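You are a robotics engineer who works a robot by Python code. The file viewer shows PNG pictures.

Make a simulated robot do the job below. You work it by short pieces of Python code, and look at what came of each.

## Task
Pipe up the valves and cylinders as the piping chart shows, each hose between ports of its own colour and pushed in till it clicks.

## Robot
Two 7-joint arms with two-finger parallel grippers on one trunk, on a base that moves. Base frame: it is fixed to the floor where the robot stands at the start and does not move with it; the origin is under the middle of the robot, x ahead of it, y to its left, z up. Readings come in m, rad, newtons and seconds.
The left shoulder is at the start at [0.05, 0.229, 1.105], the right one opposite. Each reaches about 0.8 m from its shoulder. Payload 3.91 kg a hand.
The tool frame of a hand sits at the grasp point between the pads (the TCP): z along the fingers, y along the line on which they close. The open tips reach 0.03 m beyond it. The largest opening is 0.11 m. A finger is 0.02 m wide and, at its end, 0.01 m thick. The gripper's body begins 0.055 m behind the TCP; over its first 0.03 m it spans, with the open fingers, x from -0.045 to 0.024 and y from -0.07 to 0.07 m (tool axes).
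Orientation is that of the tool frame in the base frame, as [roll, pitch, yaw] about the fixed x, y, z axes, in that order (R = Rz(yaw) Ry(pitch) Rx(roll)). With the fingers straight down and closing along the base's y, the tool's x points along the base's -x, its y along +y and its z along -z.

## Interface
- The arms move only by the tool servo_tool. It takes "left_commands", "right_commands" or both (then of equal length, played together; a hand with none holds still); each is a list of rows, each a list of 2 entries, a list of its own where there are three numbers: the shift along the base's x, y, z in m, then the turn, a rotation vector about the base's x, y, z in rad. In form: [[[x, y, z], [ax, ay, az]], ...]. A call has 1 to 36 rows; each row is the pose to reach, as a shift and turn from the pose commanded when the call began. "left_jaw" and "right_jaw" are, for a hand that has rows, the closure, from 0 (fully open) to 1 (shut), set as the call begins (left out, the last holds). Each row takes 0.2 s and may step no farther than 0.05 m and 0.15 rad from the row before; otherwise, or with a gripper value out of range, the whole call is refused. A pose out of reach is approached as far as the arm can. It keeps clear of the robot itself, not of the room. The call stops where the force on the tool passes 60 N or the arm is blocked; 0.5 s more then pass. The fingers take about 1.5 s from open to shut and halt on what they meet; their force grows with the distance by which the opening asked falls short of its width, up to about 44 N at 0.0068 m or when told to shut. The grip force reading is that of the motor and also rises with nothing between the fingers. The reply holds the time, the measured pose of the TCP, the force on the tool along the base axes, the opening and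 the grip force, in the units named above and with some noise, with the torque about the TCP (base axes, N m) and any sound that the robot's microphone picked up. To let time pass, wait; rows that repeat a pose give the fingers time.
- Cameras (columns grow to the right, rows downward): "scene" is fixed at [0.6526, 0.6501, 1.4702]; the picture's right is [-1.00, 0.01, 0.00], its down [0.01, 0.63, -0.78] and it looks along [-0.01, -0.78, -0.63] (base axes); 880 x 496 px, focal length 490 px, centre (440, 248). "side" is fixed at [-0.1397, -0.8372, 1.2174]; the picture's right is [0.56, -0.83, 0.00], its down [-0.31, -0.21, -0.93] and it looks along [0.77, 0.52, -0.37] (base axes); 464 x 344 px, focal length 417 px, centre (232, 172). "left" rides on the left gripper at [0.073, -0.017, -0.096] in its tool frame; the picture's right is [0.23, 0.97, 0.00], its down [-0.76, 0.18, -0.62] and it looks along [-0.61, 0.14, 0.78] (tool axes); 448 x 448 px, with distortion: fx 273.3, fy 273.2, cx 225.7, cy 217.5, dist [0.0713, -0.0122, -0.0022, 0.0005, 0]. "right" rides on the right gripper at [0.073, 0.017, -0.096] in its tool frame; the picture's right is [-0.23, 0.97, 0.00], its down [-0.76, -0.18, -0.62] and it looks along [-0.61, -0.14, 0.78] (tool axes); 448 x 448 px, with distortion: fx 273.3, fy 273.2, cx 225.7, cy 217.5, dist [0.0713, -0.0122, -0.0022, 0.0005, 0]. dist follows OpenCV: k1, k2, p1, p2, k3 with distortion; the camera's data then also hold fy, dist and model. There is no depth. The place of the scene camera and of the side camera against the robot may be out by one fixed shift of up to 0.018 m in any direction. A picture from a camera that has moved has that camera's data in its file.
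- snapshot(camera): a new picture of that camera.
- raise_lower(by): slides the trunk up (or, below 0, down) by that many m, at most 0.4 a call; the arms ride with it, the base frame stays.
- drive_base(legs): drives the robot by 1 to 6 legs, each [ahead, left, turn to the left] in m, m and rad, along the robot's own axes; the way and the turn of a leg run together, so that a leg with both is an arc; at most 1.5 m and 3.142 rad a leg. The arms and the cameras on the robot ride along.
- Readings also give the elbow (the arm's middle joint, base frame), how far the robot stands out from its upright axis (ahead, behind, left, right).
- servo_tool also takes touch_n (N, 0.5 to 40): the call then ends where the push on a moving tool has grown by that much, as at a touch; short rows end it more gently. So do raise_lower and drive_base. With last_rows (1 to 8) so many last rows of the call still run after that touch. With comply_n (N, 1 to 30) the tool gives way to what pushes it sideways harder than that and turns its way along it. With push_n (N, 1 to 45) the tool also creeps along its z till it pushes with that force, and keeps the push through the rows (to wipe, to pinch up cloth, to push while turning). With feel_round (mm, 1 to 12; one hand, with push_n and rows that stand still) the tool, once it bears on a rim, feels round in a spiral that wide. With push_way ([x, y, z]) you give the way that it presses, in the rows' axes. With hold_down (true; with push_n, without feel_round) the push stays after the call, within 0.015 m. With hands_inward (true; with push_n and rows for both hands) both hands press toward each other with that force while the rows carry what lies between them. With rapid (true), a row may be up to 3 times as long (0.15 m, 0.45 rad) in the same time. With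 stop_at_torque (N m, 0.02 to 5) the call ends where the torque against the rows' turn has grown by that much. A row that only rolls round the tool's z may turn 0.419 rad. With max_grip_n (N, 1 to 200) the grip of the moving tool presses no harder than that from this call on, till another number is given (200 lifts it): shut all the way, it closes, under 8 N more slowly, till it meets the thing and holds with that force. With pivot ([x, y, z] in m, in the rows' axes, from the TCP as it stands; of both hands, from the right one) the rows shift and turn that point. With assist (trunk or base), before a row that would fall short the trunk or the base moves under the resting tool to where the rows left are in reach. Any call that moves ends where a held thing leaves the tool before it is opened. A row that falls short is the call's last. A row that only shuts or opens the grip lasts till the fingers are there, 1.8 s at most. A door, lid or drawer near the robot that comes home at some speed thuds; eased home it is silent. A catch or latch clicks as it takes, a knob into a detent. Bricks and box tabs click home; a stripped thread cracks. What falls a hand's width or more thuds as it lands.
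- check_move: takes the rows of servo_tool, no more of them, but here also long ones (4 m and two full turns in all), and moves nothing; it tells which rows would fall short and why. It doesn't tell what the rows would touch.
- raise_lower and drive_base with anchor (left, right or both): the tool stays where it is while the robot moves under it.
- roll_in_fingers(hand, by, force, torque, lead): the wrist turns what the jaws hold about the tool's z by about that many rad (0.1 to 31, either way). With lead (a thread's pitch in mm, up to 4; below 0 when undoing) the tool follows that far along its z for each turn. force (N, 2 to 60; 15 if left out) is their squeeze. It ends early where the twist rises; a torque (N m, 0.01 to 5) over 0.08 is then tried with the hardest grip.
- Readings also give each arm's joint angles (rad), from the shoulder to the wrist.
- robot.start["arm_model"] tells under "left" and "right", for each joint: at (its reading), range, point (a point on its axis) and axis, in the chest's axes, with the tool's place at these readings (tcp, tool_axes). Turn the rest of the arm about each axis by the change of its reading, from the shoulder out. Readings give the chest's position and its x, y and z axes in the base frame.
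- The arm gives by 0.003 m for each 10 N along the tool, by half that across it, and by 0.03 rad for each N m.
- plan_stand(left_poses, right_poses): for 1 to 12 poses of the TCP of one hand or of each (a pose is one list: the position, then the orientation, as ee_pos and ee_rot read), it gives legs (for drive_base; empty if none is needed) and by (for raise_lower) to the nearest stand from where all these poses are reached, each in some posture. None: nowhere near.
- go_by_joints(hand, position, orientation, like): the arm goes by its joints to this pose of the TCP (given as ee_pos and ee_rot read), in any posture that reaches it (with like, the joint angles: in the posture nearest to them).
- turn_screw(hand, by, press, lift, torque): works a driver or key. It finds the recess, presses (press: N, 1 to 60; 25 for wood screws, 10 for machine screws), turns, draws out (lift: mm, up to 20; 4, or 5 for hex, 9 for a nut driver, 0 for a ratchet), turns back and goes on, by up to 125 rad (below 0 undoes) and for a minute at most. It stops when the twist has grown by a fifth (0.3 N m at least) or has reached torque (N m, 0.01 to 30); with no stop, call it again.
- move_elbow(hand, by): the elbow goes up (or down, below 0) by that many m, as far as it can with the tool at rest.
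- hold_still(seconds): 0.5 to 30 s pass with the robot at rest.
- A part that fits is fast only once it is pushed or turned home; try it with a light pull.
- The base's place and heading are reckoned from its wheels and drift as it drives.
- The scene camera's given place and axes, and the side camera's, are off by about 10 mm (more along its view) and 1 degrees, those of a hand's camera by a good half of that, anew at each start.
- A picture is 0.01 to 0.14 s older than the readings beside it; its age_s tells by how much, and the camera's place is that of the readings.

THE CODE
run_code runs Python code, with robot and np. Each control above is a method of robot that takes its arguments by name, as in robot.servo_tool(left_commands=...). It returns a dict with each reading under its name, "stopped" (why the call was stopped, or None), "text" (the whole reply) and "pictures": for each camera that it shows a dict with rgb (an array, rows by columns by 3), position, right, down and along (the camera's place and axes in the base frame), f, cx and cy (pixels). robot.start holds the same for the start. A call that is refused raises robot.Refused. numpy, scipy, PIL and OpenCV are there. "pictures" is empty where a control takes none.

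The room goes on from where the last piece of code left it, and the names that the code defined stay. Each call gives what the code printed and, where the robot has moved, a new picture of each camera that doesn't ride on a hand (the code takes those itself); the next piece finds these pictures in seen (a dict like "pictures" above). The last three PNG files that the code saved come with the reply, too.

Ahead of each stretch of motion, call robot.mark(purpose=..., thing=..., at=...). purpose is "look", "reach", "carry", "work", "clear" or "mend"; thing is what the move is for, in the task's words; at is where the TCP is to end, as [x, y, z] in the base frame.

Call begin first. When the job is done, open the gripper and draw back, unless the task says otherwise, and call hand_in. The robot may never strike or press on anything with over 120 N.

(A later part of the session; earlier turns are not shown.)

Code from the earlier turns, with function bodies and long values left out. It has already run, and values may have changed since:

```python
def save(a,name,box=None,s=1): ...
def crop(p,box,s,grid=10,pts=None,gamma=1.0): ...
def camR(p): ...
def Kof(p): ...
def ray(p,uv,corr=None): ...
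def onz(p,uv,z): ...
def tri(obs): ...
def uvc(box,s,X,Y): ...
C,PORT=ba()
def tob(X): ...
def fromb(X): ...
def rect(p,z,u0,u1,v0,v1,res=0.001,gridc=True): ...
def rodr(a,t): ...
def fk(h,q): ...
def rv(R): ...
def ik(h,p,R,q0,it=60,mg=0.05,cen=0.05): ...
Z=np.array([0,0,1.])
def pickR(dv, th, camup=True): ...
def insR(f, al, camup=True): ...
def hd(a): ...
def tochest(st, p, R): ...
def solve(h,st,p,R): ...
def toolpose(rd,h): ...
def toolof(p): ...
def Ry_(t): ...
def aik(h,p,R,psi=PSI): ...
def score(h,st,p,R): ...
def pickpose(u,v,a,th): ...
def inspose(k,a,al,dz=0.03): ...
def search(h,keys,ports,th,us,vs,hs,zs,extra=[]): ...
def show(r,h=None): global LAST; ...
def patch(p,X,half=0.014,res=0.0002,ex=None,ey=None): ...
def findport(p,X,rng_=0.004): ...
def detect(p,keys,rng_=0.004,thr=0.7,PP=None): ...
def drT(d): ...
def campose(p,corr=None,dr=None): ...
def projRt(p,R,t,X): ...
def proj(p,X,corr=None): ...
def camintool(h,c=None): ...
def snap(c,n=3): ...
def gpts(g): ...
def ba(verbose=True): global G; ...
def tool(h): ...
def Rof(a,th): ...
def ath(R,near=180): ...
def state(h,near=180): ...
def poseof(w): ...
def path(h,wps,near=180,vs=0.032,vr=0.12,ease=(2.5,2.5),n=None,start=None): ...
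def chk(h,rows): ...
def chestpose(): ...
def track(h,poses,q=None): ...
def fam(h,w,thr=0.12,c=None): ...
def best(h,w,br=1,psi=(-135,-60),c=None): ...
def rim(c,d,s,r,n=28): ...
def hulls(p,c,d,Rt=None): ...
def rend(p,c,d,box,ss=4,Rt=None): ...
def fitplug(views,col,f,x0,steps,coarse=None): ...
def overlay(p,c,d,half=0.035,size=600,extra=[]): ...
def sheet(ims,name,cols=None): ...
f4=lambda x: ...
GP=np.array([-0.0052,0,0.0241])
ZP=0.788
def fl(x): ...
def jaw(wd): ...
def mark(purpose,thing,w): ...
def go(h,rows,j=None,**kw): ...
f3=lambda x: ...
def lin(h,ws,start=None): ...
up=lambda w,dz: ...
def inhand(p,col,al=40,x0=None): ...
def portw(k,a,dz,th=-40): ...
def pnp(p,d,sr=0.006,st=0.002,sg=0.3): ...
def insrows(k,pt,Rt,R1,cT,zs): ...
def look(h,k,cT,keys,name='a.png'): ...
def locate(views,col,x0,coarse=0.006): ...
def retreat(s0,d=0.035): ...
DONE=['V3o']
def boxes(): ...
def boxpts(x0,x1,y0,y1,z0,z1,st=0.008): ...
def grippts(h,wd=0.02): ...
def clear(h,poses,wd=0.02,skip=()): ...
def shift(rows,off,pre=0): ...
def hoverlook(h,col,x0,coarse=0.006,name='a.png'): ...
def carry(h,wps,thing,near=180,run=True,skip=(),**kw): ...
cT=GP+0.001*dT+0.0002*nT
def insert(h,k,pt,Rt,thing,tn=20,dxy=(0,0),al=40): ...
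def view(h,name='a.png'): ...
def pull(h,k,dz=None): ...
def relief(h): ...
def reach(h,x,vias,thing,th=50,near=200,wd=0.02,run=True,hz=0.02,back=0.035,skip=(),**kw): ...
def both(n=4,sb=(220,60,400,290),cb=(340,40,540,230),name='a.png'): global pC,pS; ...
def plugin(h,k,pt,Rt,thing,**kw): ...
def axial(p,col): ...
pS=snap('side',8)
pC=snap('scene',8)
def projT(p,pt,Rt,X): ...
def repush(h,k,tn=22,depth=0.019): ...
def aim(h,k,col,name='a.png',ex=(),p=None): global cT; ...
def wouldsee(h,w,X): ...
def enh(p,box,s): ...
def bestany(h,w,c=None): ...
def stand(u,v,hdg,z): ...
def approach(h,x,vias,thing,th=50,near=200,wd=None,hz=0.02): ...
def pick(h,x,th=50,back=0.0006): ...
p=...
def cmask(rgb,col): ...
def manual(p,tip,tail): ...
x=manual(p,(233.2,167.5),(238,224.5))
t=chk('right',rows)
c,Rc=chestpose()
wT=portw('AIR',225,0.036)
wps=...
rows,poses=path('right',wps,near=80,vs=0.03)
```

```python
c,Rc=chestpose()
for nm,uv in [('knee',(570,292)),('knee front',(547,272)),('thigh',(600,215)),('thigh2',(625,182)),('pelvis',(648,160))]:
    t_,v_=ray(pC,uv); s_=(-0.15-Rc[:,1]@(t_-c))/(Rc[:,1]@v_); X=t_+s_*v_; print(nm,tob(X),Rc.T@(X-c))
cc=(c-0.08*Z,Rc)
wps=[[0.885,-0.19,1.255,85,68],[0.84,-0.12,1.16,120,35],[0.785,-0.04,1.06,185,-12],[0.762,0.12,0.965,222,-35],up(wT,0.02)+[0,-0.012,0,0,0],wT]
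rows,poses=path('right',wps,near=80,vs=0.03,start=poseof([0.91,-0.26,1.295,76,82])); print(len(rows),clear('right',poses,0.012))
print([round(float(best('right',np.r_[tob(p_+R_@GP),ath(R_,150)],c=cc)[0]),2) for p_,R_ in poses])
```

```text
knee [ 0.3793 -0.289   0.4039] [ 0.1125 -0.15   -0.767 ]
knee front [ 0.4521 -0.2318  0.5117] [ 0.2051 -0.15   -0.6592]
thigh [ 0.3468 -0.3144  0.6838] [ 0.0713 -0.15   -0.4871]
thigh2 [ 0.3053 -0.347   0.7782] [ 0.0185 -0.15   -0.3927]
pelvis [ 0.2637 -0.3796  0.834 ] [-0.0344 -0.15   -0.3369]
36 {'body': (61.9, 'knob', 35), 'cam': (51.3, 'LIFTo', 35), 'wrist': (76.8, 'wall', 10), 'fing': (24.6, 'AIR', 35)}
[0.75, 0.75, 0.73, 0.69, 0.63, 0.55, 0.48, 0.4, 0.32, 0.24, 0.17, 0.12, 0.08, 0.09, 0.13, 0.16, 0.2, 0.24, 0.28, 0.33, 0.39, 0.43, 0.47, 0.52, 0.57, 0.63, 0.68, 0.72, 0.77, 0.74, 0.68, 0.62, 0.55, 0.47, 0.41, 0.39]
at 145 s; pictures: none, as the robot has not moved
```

```python
rows,poses=path('right',[[0.925,-0.27,1.372,72,85]],near=80,vs=0.016); t=chk('right',rows); print(len(rows),t)
mark('carry','black hose, first end, to AIR',wT)
r=go('right',rows)
r=robot.raise_lower(by=-0.08); show(r,'right')
wps=[[0.885,-0.195,1.25,82,68],[0.825,-0.13,1.14,115,35],[0.775,-0.045,1.045,185,-12],[0.762,0.12,0.965,222,-35],up(wT,0.02)+[0,-0.012,0,0,0],wT]
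rows,poses=path('right',wps,near=80,vs=0.032,vr=0.125); t=chk('right',rows); print(len(rows),t,clear('right',poses,0.012))
if t.startswith('every'):
    r=go('right',rows)
    p,pt,Rt,d=aim('right','AIR','k')
```

```text
8 every row is in reach
t 147.4 stop: None | b [ 0.9199 -0.295   1.378 ] F [1.0, 0.3, -1.4] w 0.0097 44.3 q [1.963, 1.285, -1.279, 1.114, -0.799, 1.063, -0.733]
    right joints allow a turn about the tool's z of : [3.84, -2.269]
t 149.0 stop: None | b [ 0.919  -0.2943  1.2983] F [0.3, -0.3, 0.2] w 0.0097 43.7 q [1.962, 1.286, -1.279, 1.119, -0.798, 1.059, -0.733]
35 every row is in reach {'body': (61.9, 'knob', 34), 'cam': (51.3, 'LIFTo', 34), 'wrist': (98.7, 'knob', 34), 'fing': (24.6, 'AIR', 34)}
t 157.3 stop: None | b [0.7396 0.1977 0.8859] F [-0.5, 0.0, -0.2] w 0.0097 43.5 q [1.56, 0.002, -1.792, 0.841, -1.983, 0.908, -2.199]
    right joints allow a turn about the tool's z of : [5.585, -0.873]
['AIR'] rms 0.01 rot [-0.6402 -0.0282 -0.2169] shift [ 0.2191 -1.7607 -0.4813] sd [1.7259 0.735  1.0347] 
axial 0.2 plug-port mm [ 3.9532 -3.7672 33.5815] [225.2 -40. ]
at 157 s; pictures: scene, side, a.png
```

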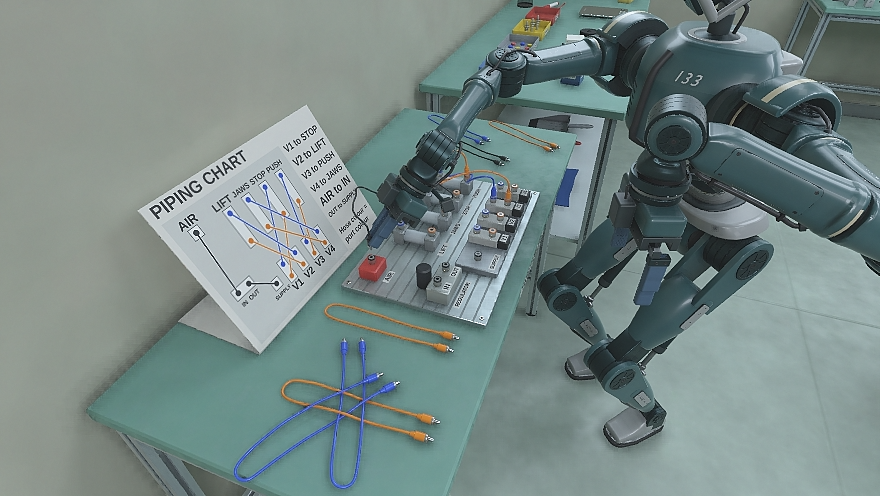

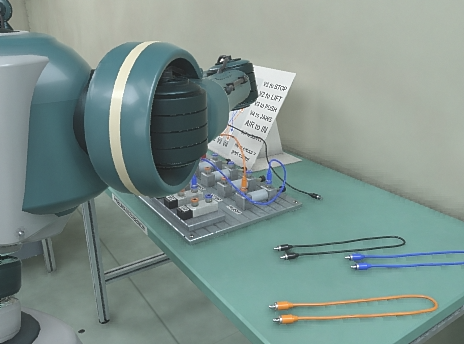

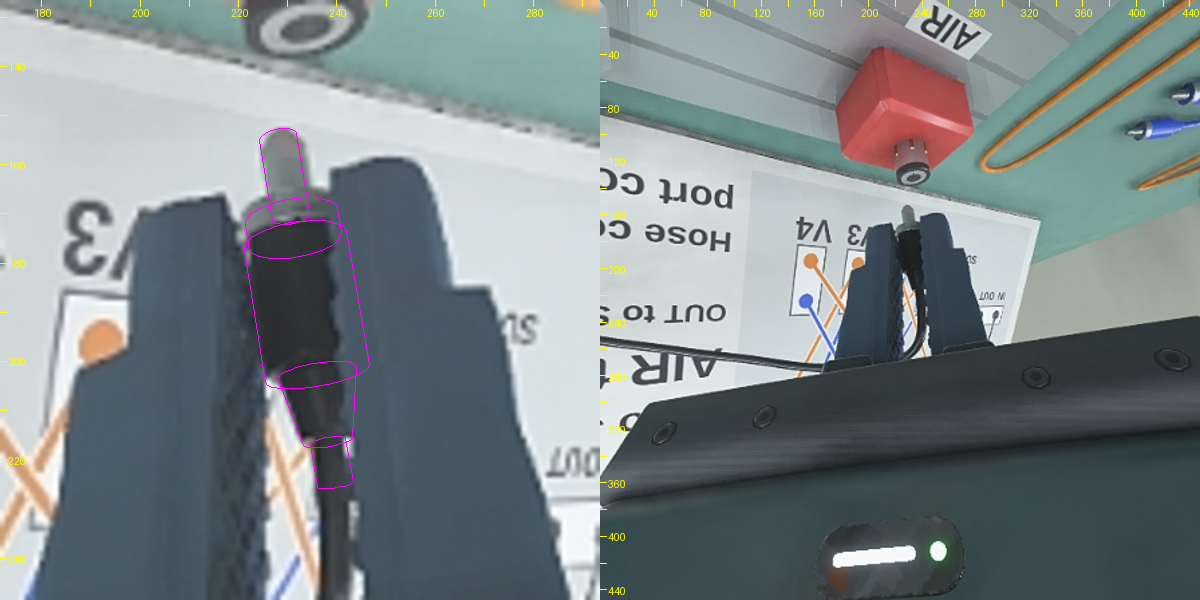

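```python
pe,Re=toolpose(LAST,'right'); pc_,Rc_=toolof(p)
print('by readings',tob(pe+Re@cT-PORT['AIR'])*1000,'by camera pose',tob(pc_+Rc_@cT-PORT['AIR'])*1000,'fix',tob(pt+Rt@cT-PORT['AIR'])*1000)
pC=snap('scene',12); pS=snap('side',4)
c=pt+Rt@cT
sheet([overlay(pC,c-0.01*Z,-Z,size=700,half=0.03,extra=[PORT['AIR']]),overlay(pC,c,-Z,size=700,half=0.03,extra=[PORT['AIR']])][1:]+[crop(pC,(360,235,384,265),24,gamma=.7,grid=2)],'a.png')
print(proj(pC,PORT['AIR']),proj(pC,c-0.019*Z))
g=tob(onz(pS,(315,196),ZP)); print(g)
```

```text
by readings [ 1.9054 -3.1799 34.5255] by camera pose [ 3.0966 -2.1975 34.0675] fix [ 3.9532 -3.7672 33.5815]
[[370.8654 256.857 ]] [[369.2199 249.588 ]]
[ 0.858  -0.1797  0.788 ]
at 157 s; pictures: a.png
```

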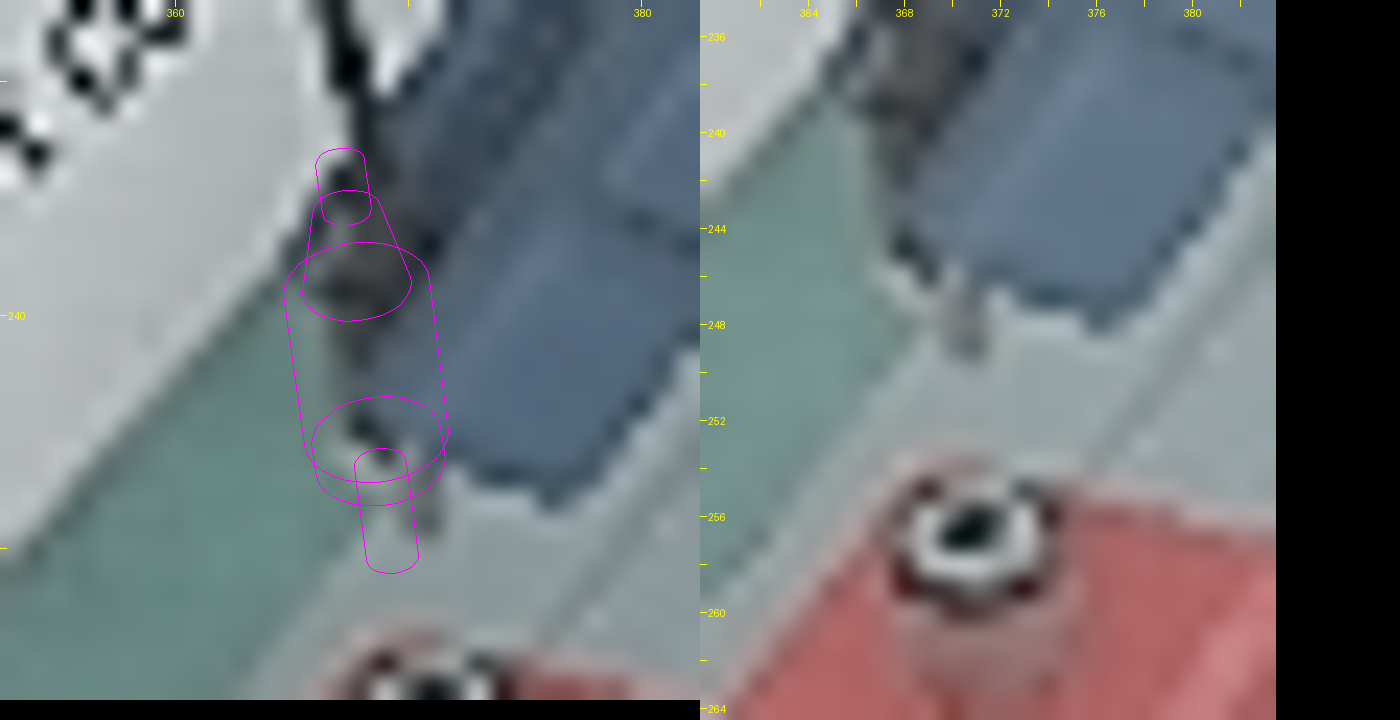

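```python
def alongray(h,pt,Rt,k,dl):
    Rc,tc=camintool(h); v=pt+Rt@tc-PORT[k]; return pt+dl*v/np.linalg.norm(v)
pt2=alongray('right',pt,Rt,'AIR',0.0025); print(tob(pt2+Rt@cT-PORT['AIR'])*1000)
ok=plugin('right','AIR',pt2,Rt,'black hose, first end, into AIR')
print(tob(LAST['right_contact_force']))
p=view('right')
```

```text
[ 2.3196 -5.2316 34.7801]
t 160.2 stop: None | b [0.7368 0.2028 0.8641] F [-3.0, -6.1, 15.7] w 0.0097 44.0 q [1.513, -0.049, -1.817, 0.763, -2.011, 0.869, -2.19]
    right joints allow a turn about the tool's z of : [5.585, -0.698]
    heard : snap
height over port about 11.7
t 161.2 stop: None | b [0.737  0.203  0.8642] F [-2.0, -3.8, 6.8] w 0.0097 44.2 q [1.515, -0.047, -1.813, 0.763, -2.004, 0.874, -2.197]
    left_mean force : [-0.52, -0.17, -0.22]
    right_mean force : [-1.96, -4.19, 8.03]
    right joints allow a turn about the tool's z of : [5.585, -0.698]
NOT HELD [-1.96, -4.19, 8.03]
[-0.4671 -4.2687  6.8   ]
at 161 s; pictures: scene, side, a.png
```

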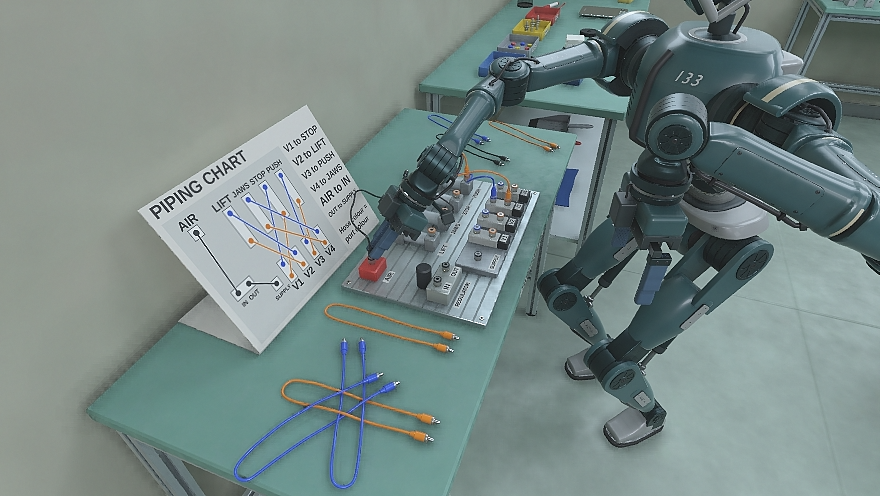

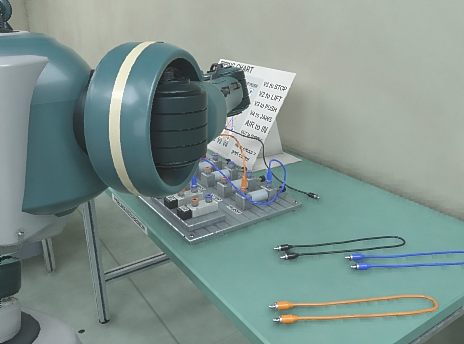

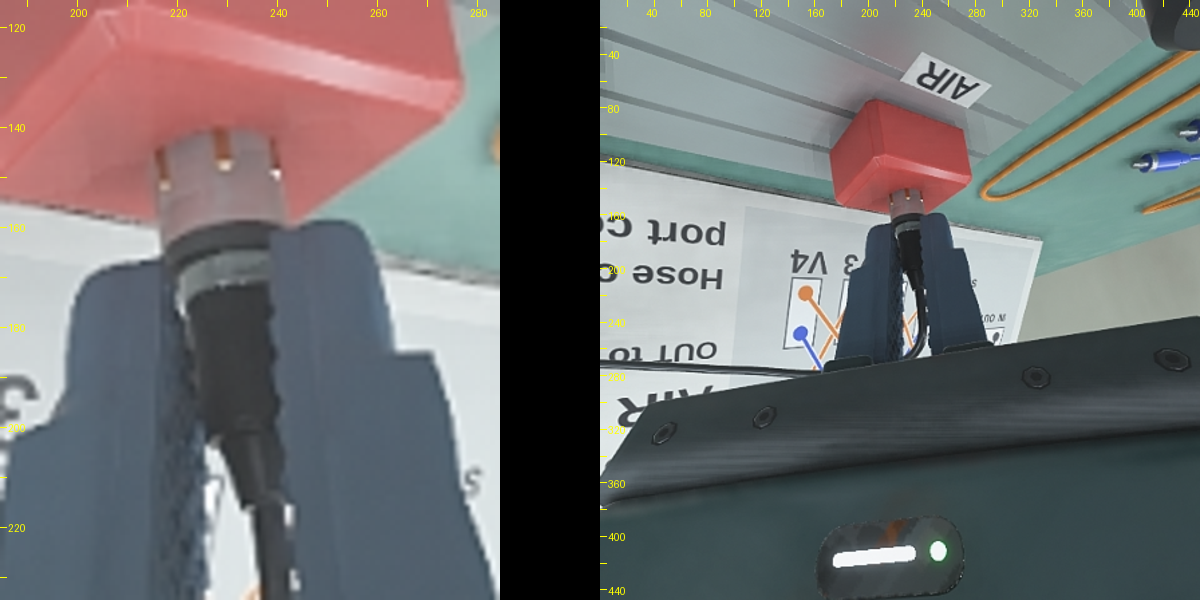

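```python
def pull(h,k):
    F0=max(0.,LAST.get(h+'_mean force',LAST[h+'_contact_force'])[2]); z0=LAST[h+'_ee_pos'][2]
    r=go(h,[[[0,0,z],[0,0,0]] for z in np.arange(0.0015,0.008+F0*0.001,0.0015)],touch_n=float(F0+6))
    dz=r[h+'_ee_pos'][2]-z0; ok=bool(r['stopped']) and dz<0.003
    if ok and k not in DONE: DONE.append(k)
    print('HOLDS' if ok else 'NOT HELD','rose',round(dz*1000,1),r[h+'_contact_force']); return ok
def insert(h,k,pt,Rt,thing,tn=20,dxy=(0,0),al=40):
    a,_=ath(Rt); R1=Rof(a,-al); z0=(pt+Rt@cT-PORT[k])[2]
    zs=[z for z in (0.045,0.040,0.035,0.030) if z<z0-0.003]+[0.026,0.0235,0.021,0.0185,0.016,0.0135,0.011,0.0085,0.006,0.0035,0.001,-0.0015,-0.004,-0.0065]
    rows=shift(insrows(k,pt,Rt,R1,cT,zs),fromb([dxy[0],dxy[1],0]))
    mark('work',thing,portw(k,a,0.012))
    z1=tool(h)[0][2]
    r=go(h,rows,touch_n=tn); print('height over port about',round((z0+tool(h)[0][2]-z1)*1000,1),'F',tob(r[h+'_contact_force']))
    return r
ok=pull('right','AIR'); p=view('right')
pS=snap('side',6)
g=tob(onz(pS,(313,195.5),ZP)); x=locate([pS],'k',[g[0],g[1],285])
sheet([overlay(pS,*f3(x),size=500),rect(pS,ZP,0.72,1.0,-0.3,0.0,0.0005)],'b.png')
```

```text
t 163.9 stop: None | b [0.7349 0.205  0.8749] F [-0.3, -1.1, -0.4] w 0.0097 43.6 q [1.534, -0.045, -1.799, 0.771, -1.981, 0.894, -2.217]
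    right joints allow a turn about the tool's z of : [5.585, -0.698]
    heard : pop
NOT HELD rose 10.7 [-0.3, -1.1, -0.4]
plug [  0.8481  -0.1764 225.1206] 0.04
at 164 s; pictures: scene, side, a.png, b.png
```

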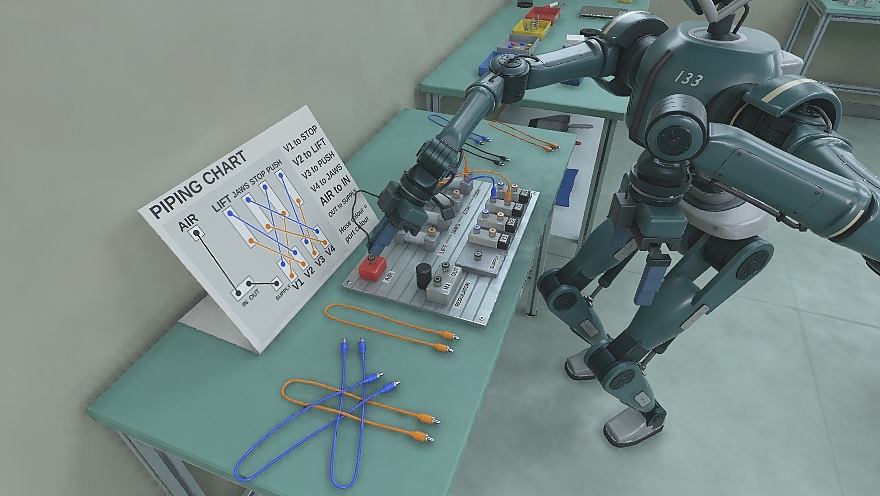

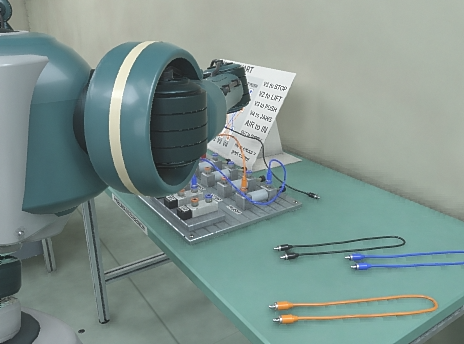

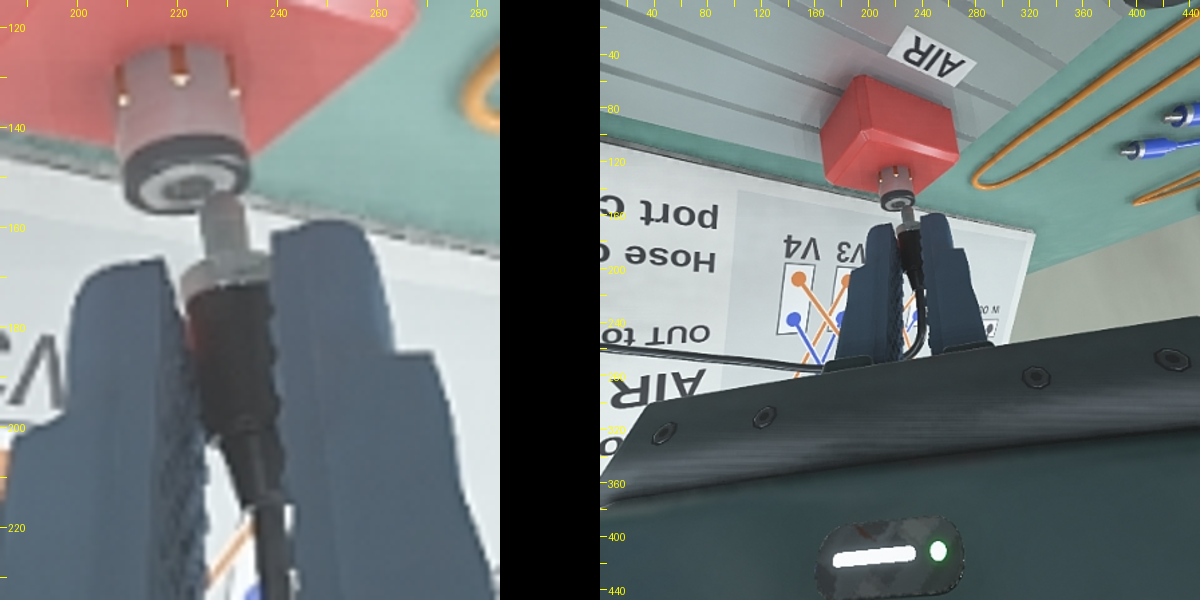

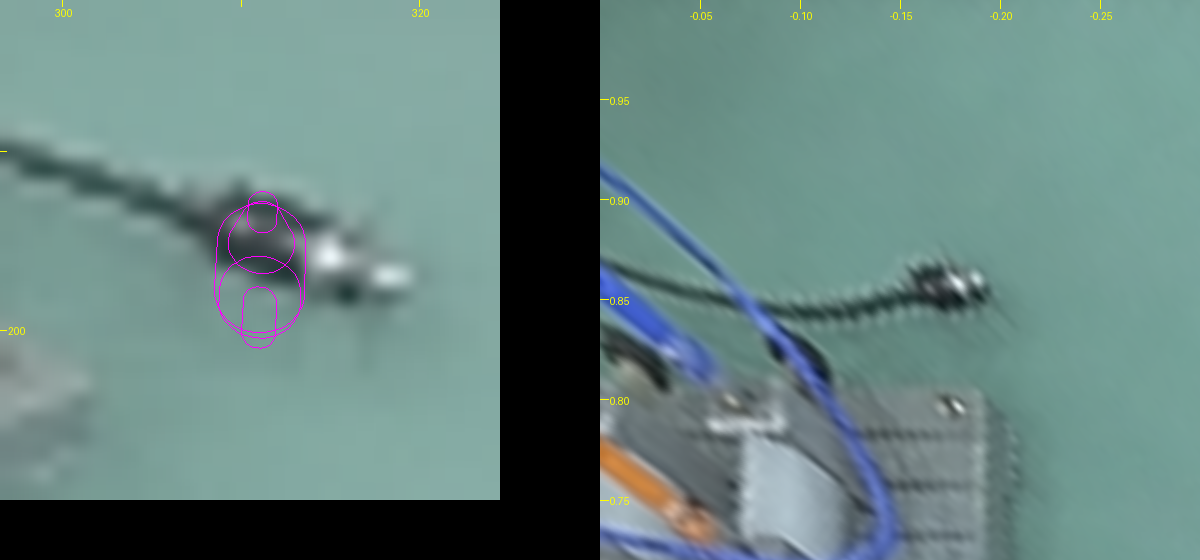

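```python
o=fromb([0.0026,-0.0026,0])
mark('mend','black hose, first end, into AIR',portw('AIR',225,0.012))
r=go('right',[[fl(o*0.7+0.003*Z),[0,0,0]],[fl(o+0.003*Z),[0,0,0]]])
p=view('right')
uv,cc_,Y=findport(p,PORT['AIR'],0.009); print(uv,cc_)
(pt,Rt),x_,e,sd=pnp(p,{'AIR':(uv,)}); print(tob(pt+Rt@cT-PORT['AIR'])*1000)
```

```text
t 164.6 stop: None | b [0.7379 0.2012 0.8777] F [-0.3, 0.2, 0.2] w 0.0097 43.9 q [1.543, -0.026, -1.799, 0.798, -1.983, 0.899, -2.211]
    right joints allow a turn about the tool's z of : [5.585, -0.698]
[229.4344 146.6126] 0.82083243
[ 2.0392 -0.0796 24.8716]
at 165 s; pictures: scene, side, a.png
```

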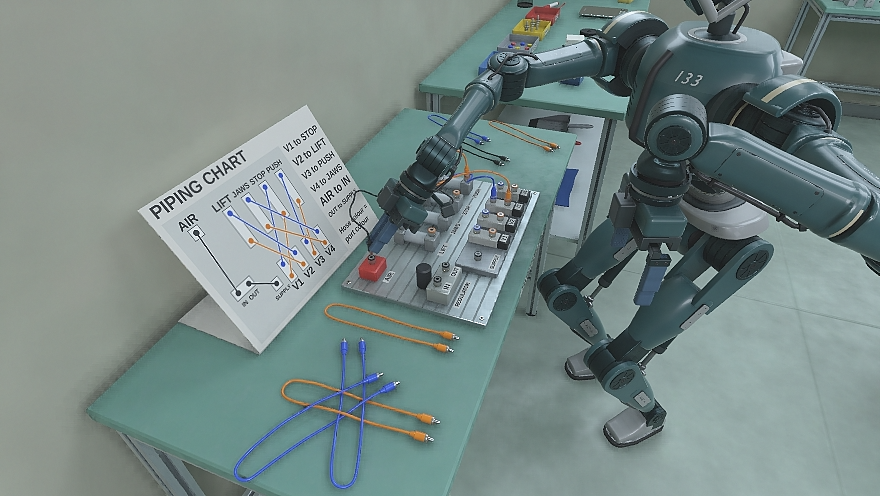

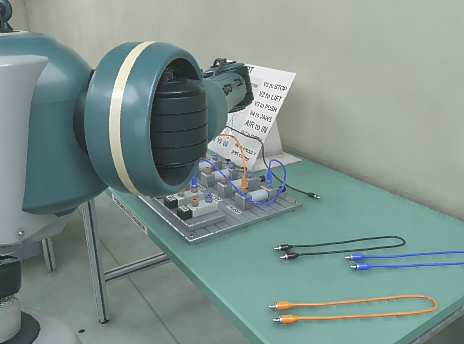

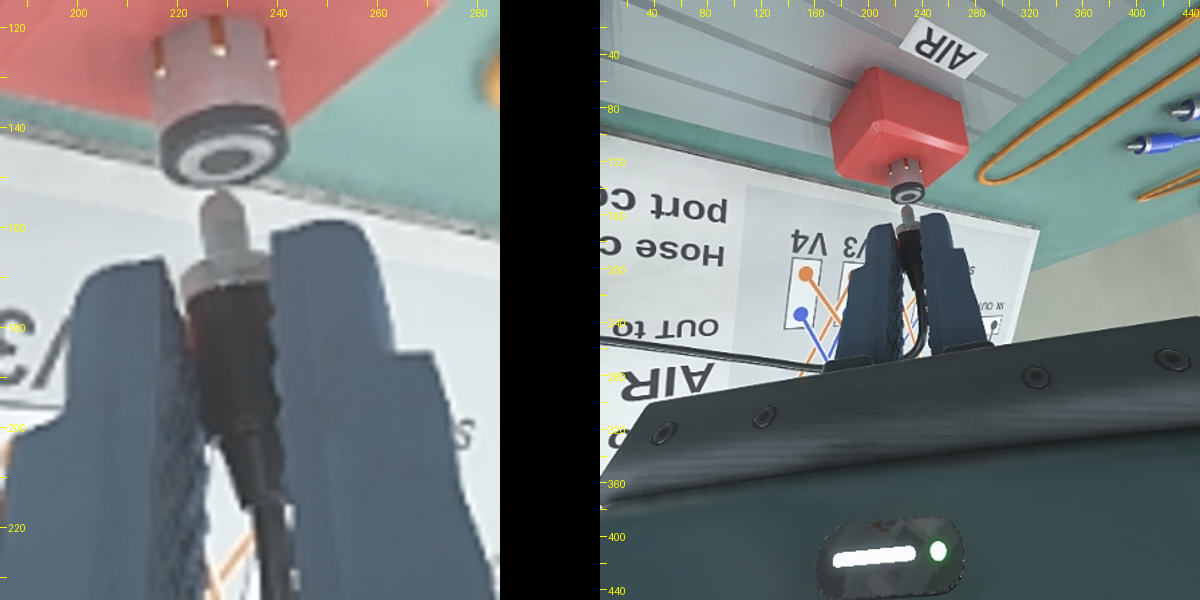

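```python
def pull(h,k):
    F0=LAST.get(h+'_mean force',LAST[h+'_contact_force'])[2]; z0=LAST[h+'_ee_pos'][2]
    dz=float(np.clip((F0+7)*0.00042,0.003,0.012))
    r=go(h,[[[0,0,z],[0,0,0]] for z in (dz/2,dz,dz,dz)])
    F=r.get(h+'_mean force',r[h+'_contact_force']); ok=F[2]<-3 and 'pop' not in str(r.get('heard'))
    if ok and k not in DONE: DONE.append(k)
    print('HOLDS' if ok else 'NOT SURE',F,'rose',round((r[h+'_ee_pos'][2]-z0)*1000,1)); return ok
o=fromb([-0.0009,0.0011,0])
r=go('right',[[fl(o-Z*z),[0,0,0]] for z in np.arange(0.001,0.033,0.0025)],touch_n=22)
print(tob(r['right_contact_force']))
if 'snap' in str(r.get('heard')): ok=pull('right','AIR')
p=view('right')
```

```text
t 167.8 stop: stopped in row 13 (right hand): the force on the tool changed by as much as was asked; the commanded pose now lies on the row's line, as far along as the tool got | b [0.7392 0.2035 0.8619] F [-2.1, -1.8, 3.6] w 0.0097 44.0 q [1.517, -0.04, -1.812, 0.771, -1.998, 0.867, -2.199]
    right joints allow a turn about the tool's z of : [5.585, -0.698]
    heard : snap
    stopped in row 13 (right hand) : the force on the tool changed by as much as was asked; the commanded pose now lies on the row's line, as far along as the tool got
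[-1.2936 -2.4447  3.6   ]
t 168.6 stop: None | b [0.7392 0.2037 0.862 ] F [-0.6, -0.7, -2.1] w 0.0097 44.1 q [1.518, -0.038, -1.812, 0.773, -1.995, 0.871, -2.201]
    left_mean force : [0.33, -0.22, -0.09]
    right_mean force : [0.17, 0.89, -1.64]
    right joints allow a turn about the tool's z of : [5.585, -0.698]
NOT SURE [0.17, 0.89, -1.64] rose 0.1
at 169 s; pictures: scene, side, a.png
```

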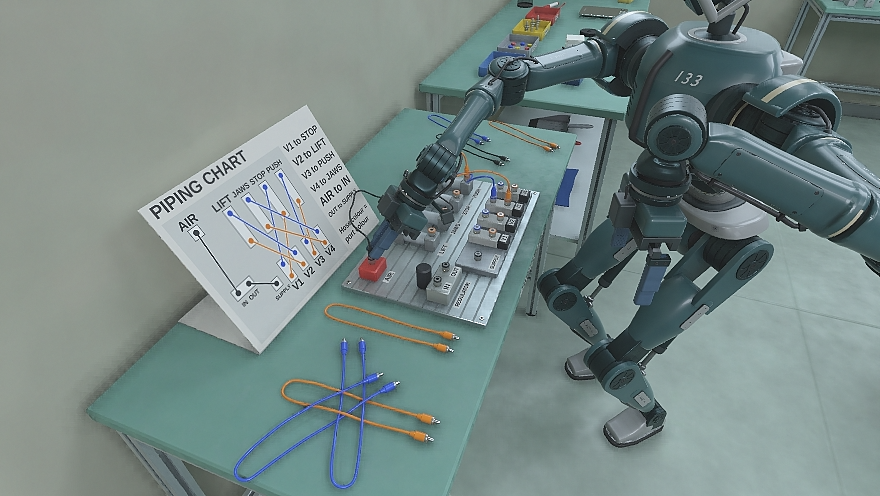

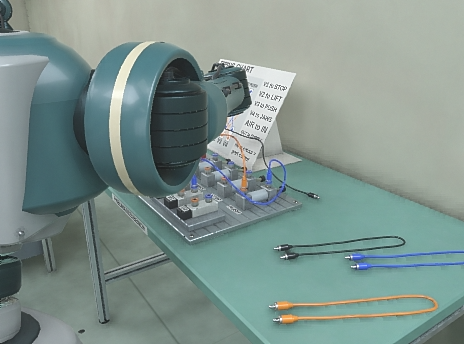

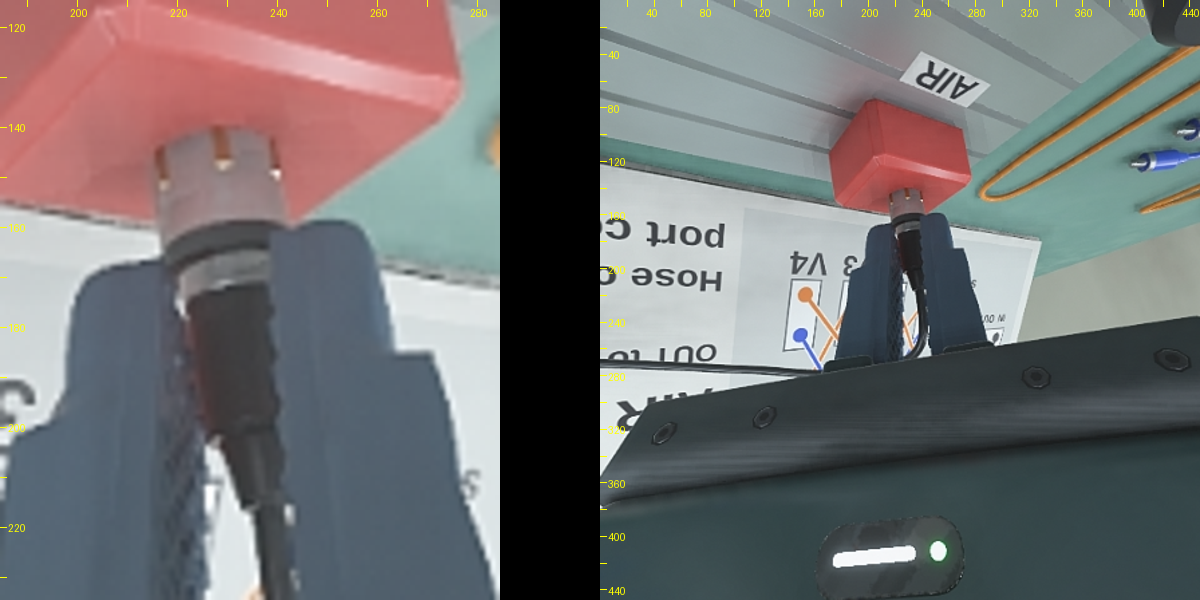

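```python
def morepull(h,k,dz):
    z0=LAST[h+'_ee_pos'][2]
    r=go(h,[[[0,0,z],[0,0,0]] for z in (dz/2,dz,dz,dz)])
    F=r.get(h+'_mean force',r[h+'_contact_force']); ok=F[2]<-3 and 'pop' not in str(r.get('heard'))
    if ok and k not in DONE: DONE.append(k)
    print('HOLDS' if ok else 'NOT SURE',F,'rose',round((r[h+'_ee_pos'][2]-z0)*1000,1)); return ok
ok=morepull('right','AIR',0.0035); p=view('right')
pS=snap('side',6)
x=manual(pS,(319.5,197.3),(307,193.8))
for th in (50,45,40,35): print(th,best('right',[x[0],x[1],ZP,x[2],th],psi=(-150,-40)),best('right',[x[0],x[1],ZP,x[2],th],br=0,psi=(-150,-40))[0],clear('right',[poseof([x[0],x[1],ZP,x[2],th])]))
```

```text
t 169.6 stop: None | b [0.738  0.203  0.8654] F [-1.0, 0.6, -8.8] w 0.0097 44.2 q [1.52, -0.042, -1.805, 0.764, -1.981, 0.88, -2.218]
    left_mean force : [0.01, -0.16, -0.32]
    right_mean force : [-0.18, 0.43, -9.82]
    right joints allow a turn about the tool's z of : [5.585, -0.698]
HOLDS [-0.18, 0.43, -9.82] rose 3.4
manual [  0.8555  -0.1729 -71.4413] 0.03369282807892336
50 (np.float64(0.28670539359445923), array([ 1.5215,  0.2316, -2.2592,  0.7229, -1.6621,  1.7204,  2.3992])) 0.28670539359445923 {'body': (8.8, 'PUSHrod', 0), 'cam': (75.2, 'PUSHbplug', 0), 'wrist': (25.8, 'STOP', 0), 'fing': (13.4, 'PUSHrod', 0)}
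45 (np.float64(0.3280467173549244), array([ 1.5552,  0.2958, -2.2207,  0.8082, -1.6456,  1.6791,  2.4197])) 0.3280467173549244 {'body': (10.5, 'PUSHrod', 0), 'cam': (80.9, 'PUSHbplug', 0), 'wrist': (34.3, 'STOPb', 0), 'fing': (15.7, 'PUSHrod', 0)}
40 (np.float64(0.3703514357108395), array([ 1.581 ,  0.3586, -2.1827,  0.8806, -1.6312,  1.6368,  2.4304])) 0.3703514357108395 {'body': (13.0, 'PUSHrod', 0), 'cam': (87.3, 'PUSHbplug', 0), 'wrist': (43.1, 'STOPb', 0), 'fing': (18.0, 'PUSHrod', 0)}
35 (np.float64(0.413105473838004), array([ 1.5998,  0.4204, -2.1447,  0.9429, -1.6178,  1.594 ,  2.433 ])) 0.413105473838004 {'body': (15.8, 'PUSHrod', 0), 'cam': (94.2, 'PUSHbplug', 0), 'wrist': (52.6, 'PUSHbplug', 0), 'fing': (20.3, 'PUSHrod', 0)}
at 170 s; pictures: scene, side, a.png
```

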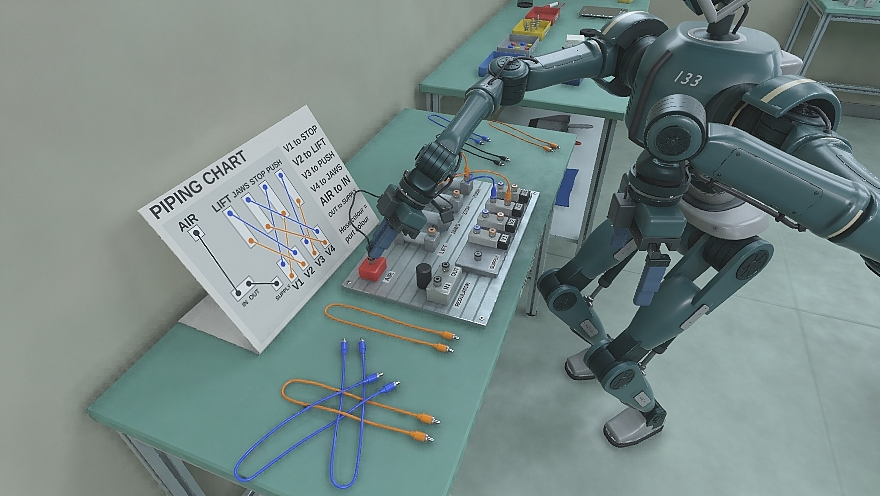

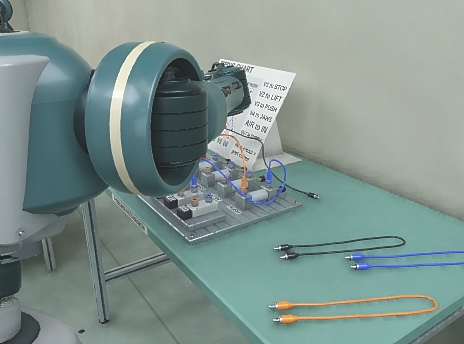

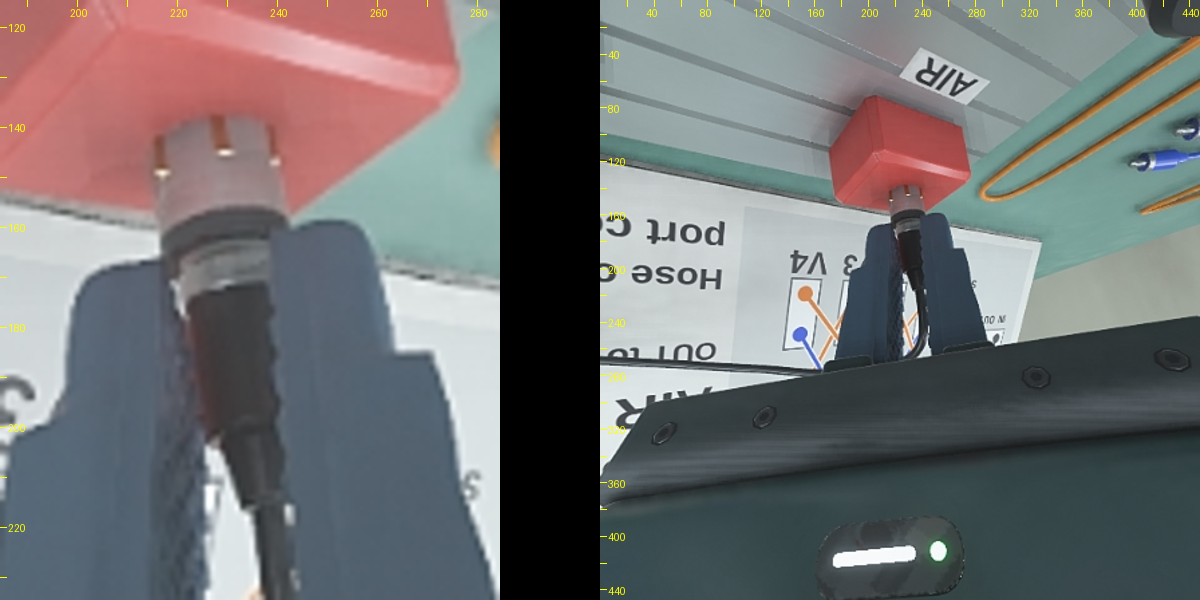

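```python
r=go('right',[[[0,0,-z],[0,0,0]] for z in np.arange(0.003,0.02,0.0025)],touch_n=10)
p=view('right')
def jpath(h,q0,q1,n=24):
    c,Rc=chestpose(); out=[]
    for t in np.linspace(0,1,n):
        p_,R_,P_,A_=fk(h,q0+t*(q1-q0)); out.append((c+Rc@p_,Rc@R_))
    return out
s0=state('right',225); wA=retreat(s0,0.04)+[-0.015,-0.05,0.10,0,0]
q0=best('right',wA,psi=(-125,-105))[1]; print(wA,q0,LAST['right_joint angles'])
x[2]%=360
wB=np.array([x[0]+0.0,x[1],0.93,x[2],35]); mg,q1=best('right',wB,br=0,psi=(-150,-40)); print(mg,q1)
J=jpath('right',q0,q1)
for p_,R_ in J[::2]: print(tob(p_),tob(R_[:,2]).round(2))
print(clear('right',J))
```

```text
t 171.3 stop: stopped in row 6 (right hand): the force on the tool changed by as much as was asked; the commanded pose now lies on the row's line, as far along as the tool got | b [0.738  0.2038 0.8647] F [0.1, -1.3, -2.4] w 0.0097 44.4 q [1.518, -0.042, -1.808, 0.766, -1.988, 0.874, -2.211]
    right joints allow a turn about the tool's z of : [5.585, -0.698]
    stopped in row 6 (right hand) : the force on the tool changed by as much as was asked; the commanded pose now lies on the row's line, as far along as the tool got
[  0.7203   0.1498   0.9775 225.0762 -39.9601] [ 1.8154  0.2393 -1.7786  1.3348 -1.9204  1.111  -2.0301] [1.518, -0.042, -1.808, 0.766, -1.988, 0.874, -2.211]
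0.2648307554904177 [ 1.9403  0.4188 -2.3008  1.0431  1.7336 -1.7212 -0.7895]
[0.7065 0.1361 0.9925] [ 0.45  0.45 -0.77]
[0.6724 0.1565 0.9827] [ 0.18  0.59 -0.79]
[0.6519 0.1781 0.9978] [-0.02  0.73 -0.69]
[0.6563 0.1976 1.0297] [-0.09  0.86 -0.49]
[0.6898 0.208  1.0659] [-0.01  0.96 -0.28]
[0.7479 0.2019 1.0938] [ 0.21  0.97 -0.12]
[0.8184 0.1739 1.1035] [ 0.48  0.87 -0.05]
[0.8847 0.1235 1.0913] [ 0.74  0.66 -0.11]
[0.9306 0.0561 1.0604] [ 0.89  0.37 -0.26]
[ 0.9454 -0.0182  1.0196] [ 0.88  0.04 -0.47]
[ 0.9267 -0.0879  0.9811] [ 0.7  -0.26 -0.67]
[ 0.8812 -0.1432  0.9568] [ 0.37 -0.47 -0.8 ]
{'body': (51.5, 'chart', 19), 'cam': (123.2, 'wall', 19), 'wrist': (104.6, 'chart', 20), 'fing': (0.1, 'chart', 17)}
at 171 s; pictures: scene, side, a.png
```

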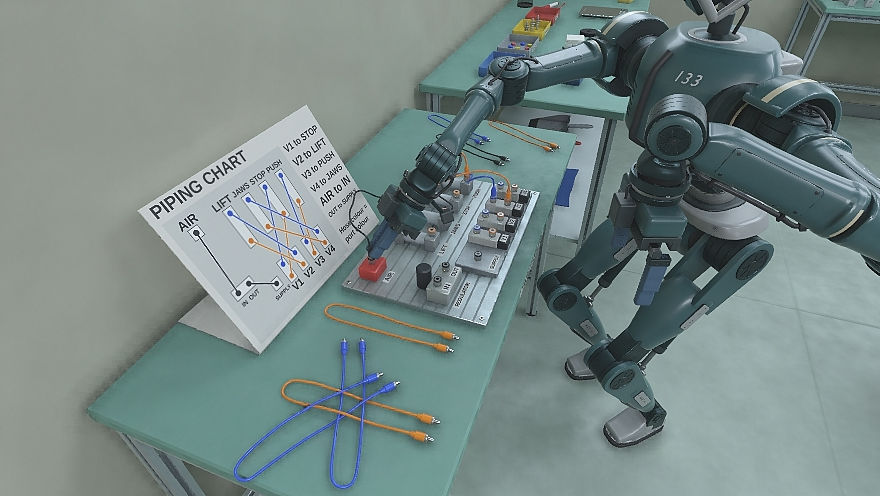

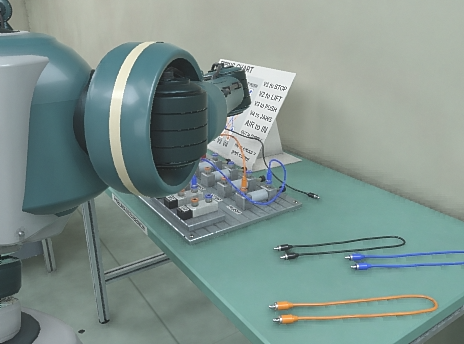

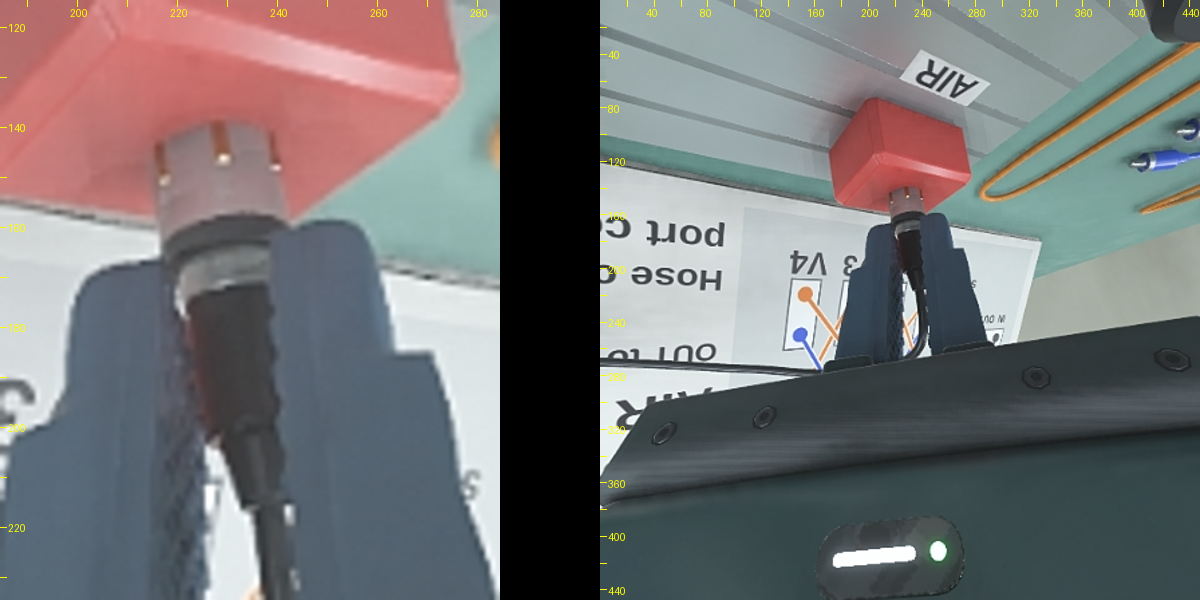

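```python
r=go('right',[[[0,0,-z],[0,0,0]] for z in (0.003,0.006,0.009,0.011,0.011,0.011)])
p=view('right')
```

```text
t 172.6 stop: None | b [0.7381 0.2027 0.8635] F [-6.3, -2.5, 13.4] w 0.0097 43.9 q [1.513, -0.037, -1.815, 0.775, -2.009, 0.859, -2.189]
    left_mean force : [-0.26, -0.14, -0.09]
    right_mean force : [-4.85, -2.46, 13.84]
    right joints allow a turn about the tool's z of : [5.585, -0.698]
at 173 s; pictures: scene, side, a.png
```

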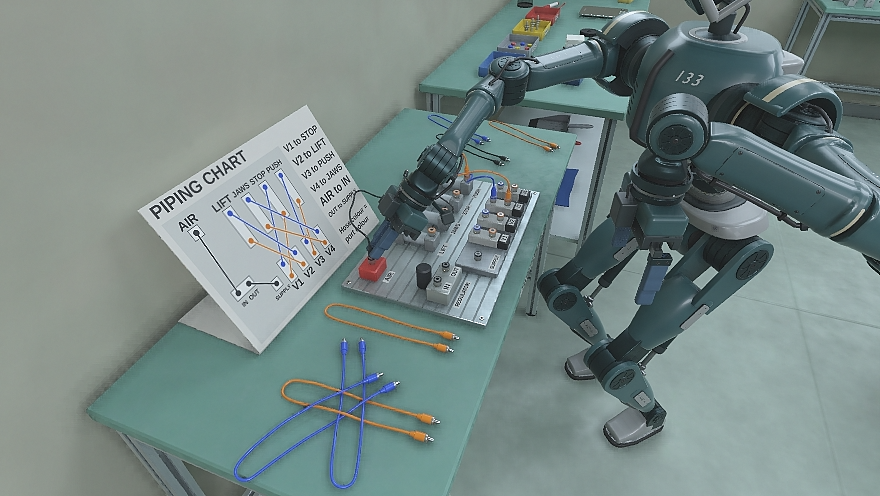

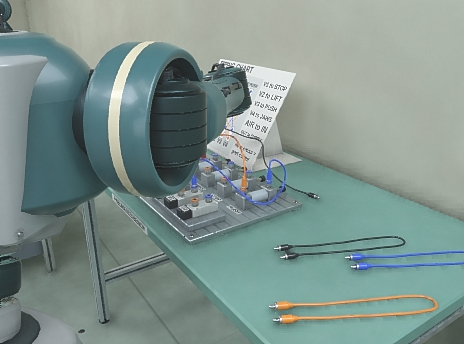

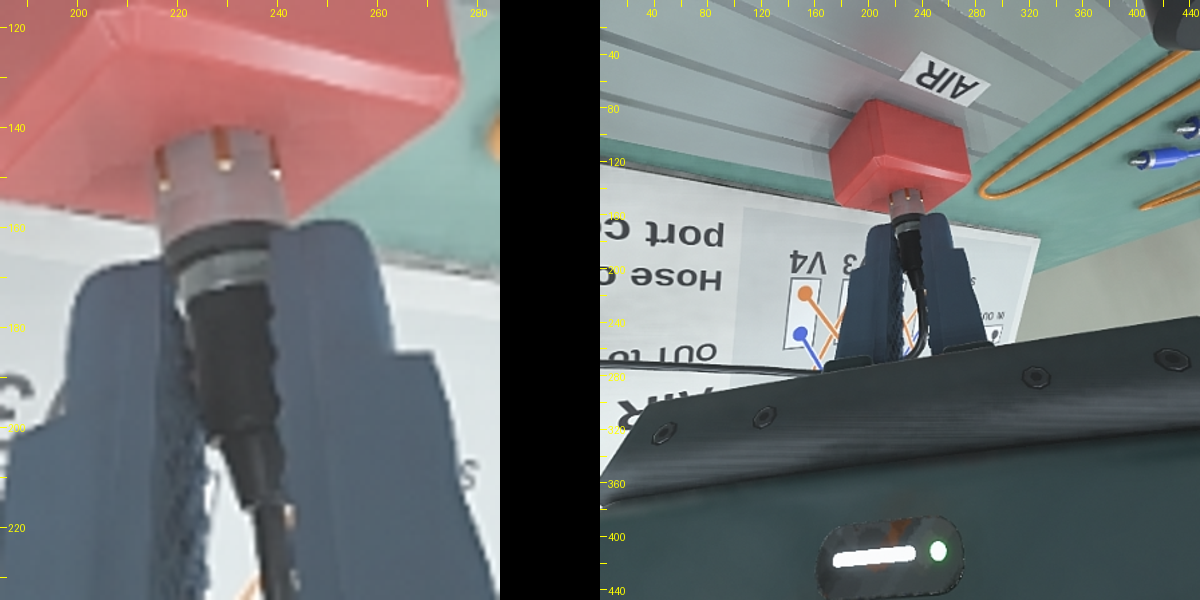

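```python
for wA,wB in [([0.70,-0.02,1.0,240,-45],[0.83,-0.20,0.95,288,30]),([0.70,-0.08,1.0,250,-45],[0.83,-0.20,0.95,288,30]),([0.72,-0.12,1.0,255,-50],[0.83,-0.20,0.95,288,30]),([0.72,-0.12,1.0,255,-50],[0.78,-0.18,0.98,275,-10]),([0.72,-0.05,1.0,250,-55],[0.76,-0.14,0.98,270,-30])]:
    m0,q0=best('right',wA,psi=(-125,-105)); m1,q1=best('right',wB,br=0,psi=(-125,-95))
    J=jpath('right',q0,q1); Pj=np.array([tob(j[0]) for j in J]); a_,b_=Pj[0],Pj[-1]; e_=(b_-a_)/np.linalg.norm(b_-a_)
    print(round(m0,2),q0.round(2),round(m1,2),q1.round(2),'zmin',Pj[:,2].min().round(3),'dev',np.linalg.norm(np.cross(Pj-a_,e_),axis=1).max().round(3),min(clear('right',J).values()))
```

```text
0.44 [ 2.17  0.84 -2.08  2.07 -1.92  0.84 -2.1 ] 0.29 [ 2.06  0.58 -2.27  1.28  1.75 -1.72 -0.71] zmin 0.974 dev 0.208 (68.0, 'chart', 16)
0.35 [ 2.31  1.09 -2.21  2.16 -1.7   0.72 -2.53] 0.29 [ 2.06  0.58 -2.27  1.28  1.75 -1.72 -0.71] zmin 0.974 dev 0.214 (73.4, 'wall', 16)
-0.01 [ 2.6   1.22 -2.58  2.16 -1.49  0.54 -2.93] 0.29 [ 2.06  0.58 -2.27  1.28  1.75 -1.72 -0.71] zmin 0.974 dev 0.208 (53.4, 'wall', 15)
-0.01 [ 2.6   1.22 -2.58  2.16 -1.49  0.54 -2.93] 0.55 [ 2.13  1.02 -2.02  1.61  1.93 -1.45 -0.46] zmin 1.003 dev 0.193 (104.4, 'wall', 15)
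0.39 [ 2.17  1.08 -2.17  2.12 -1.99  0.55 -2.36] 0.64 [ 2.05  1.16 -1.93  1.78  1.94 -1.12 -0.35] zmin 0.998 dev 0.158 (102.4, 'PUSHbplug', 23)
at 173 s; pictures: none, as the robot has not moved
```

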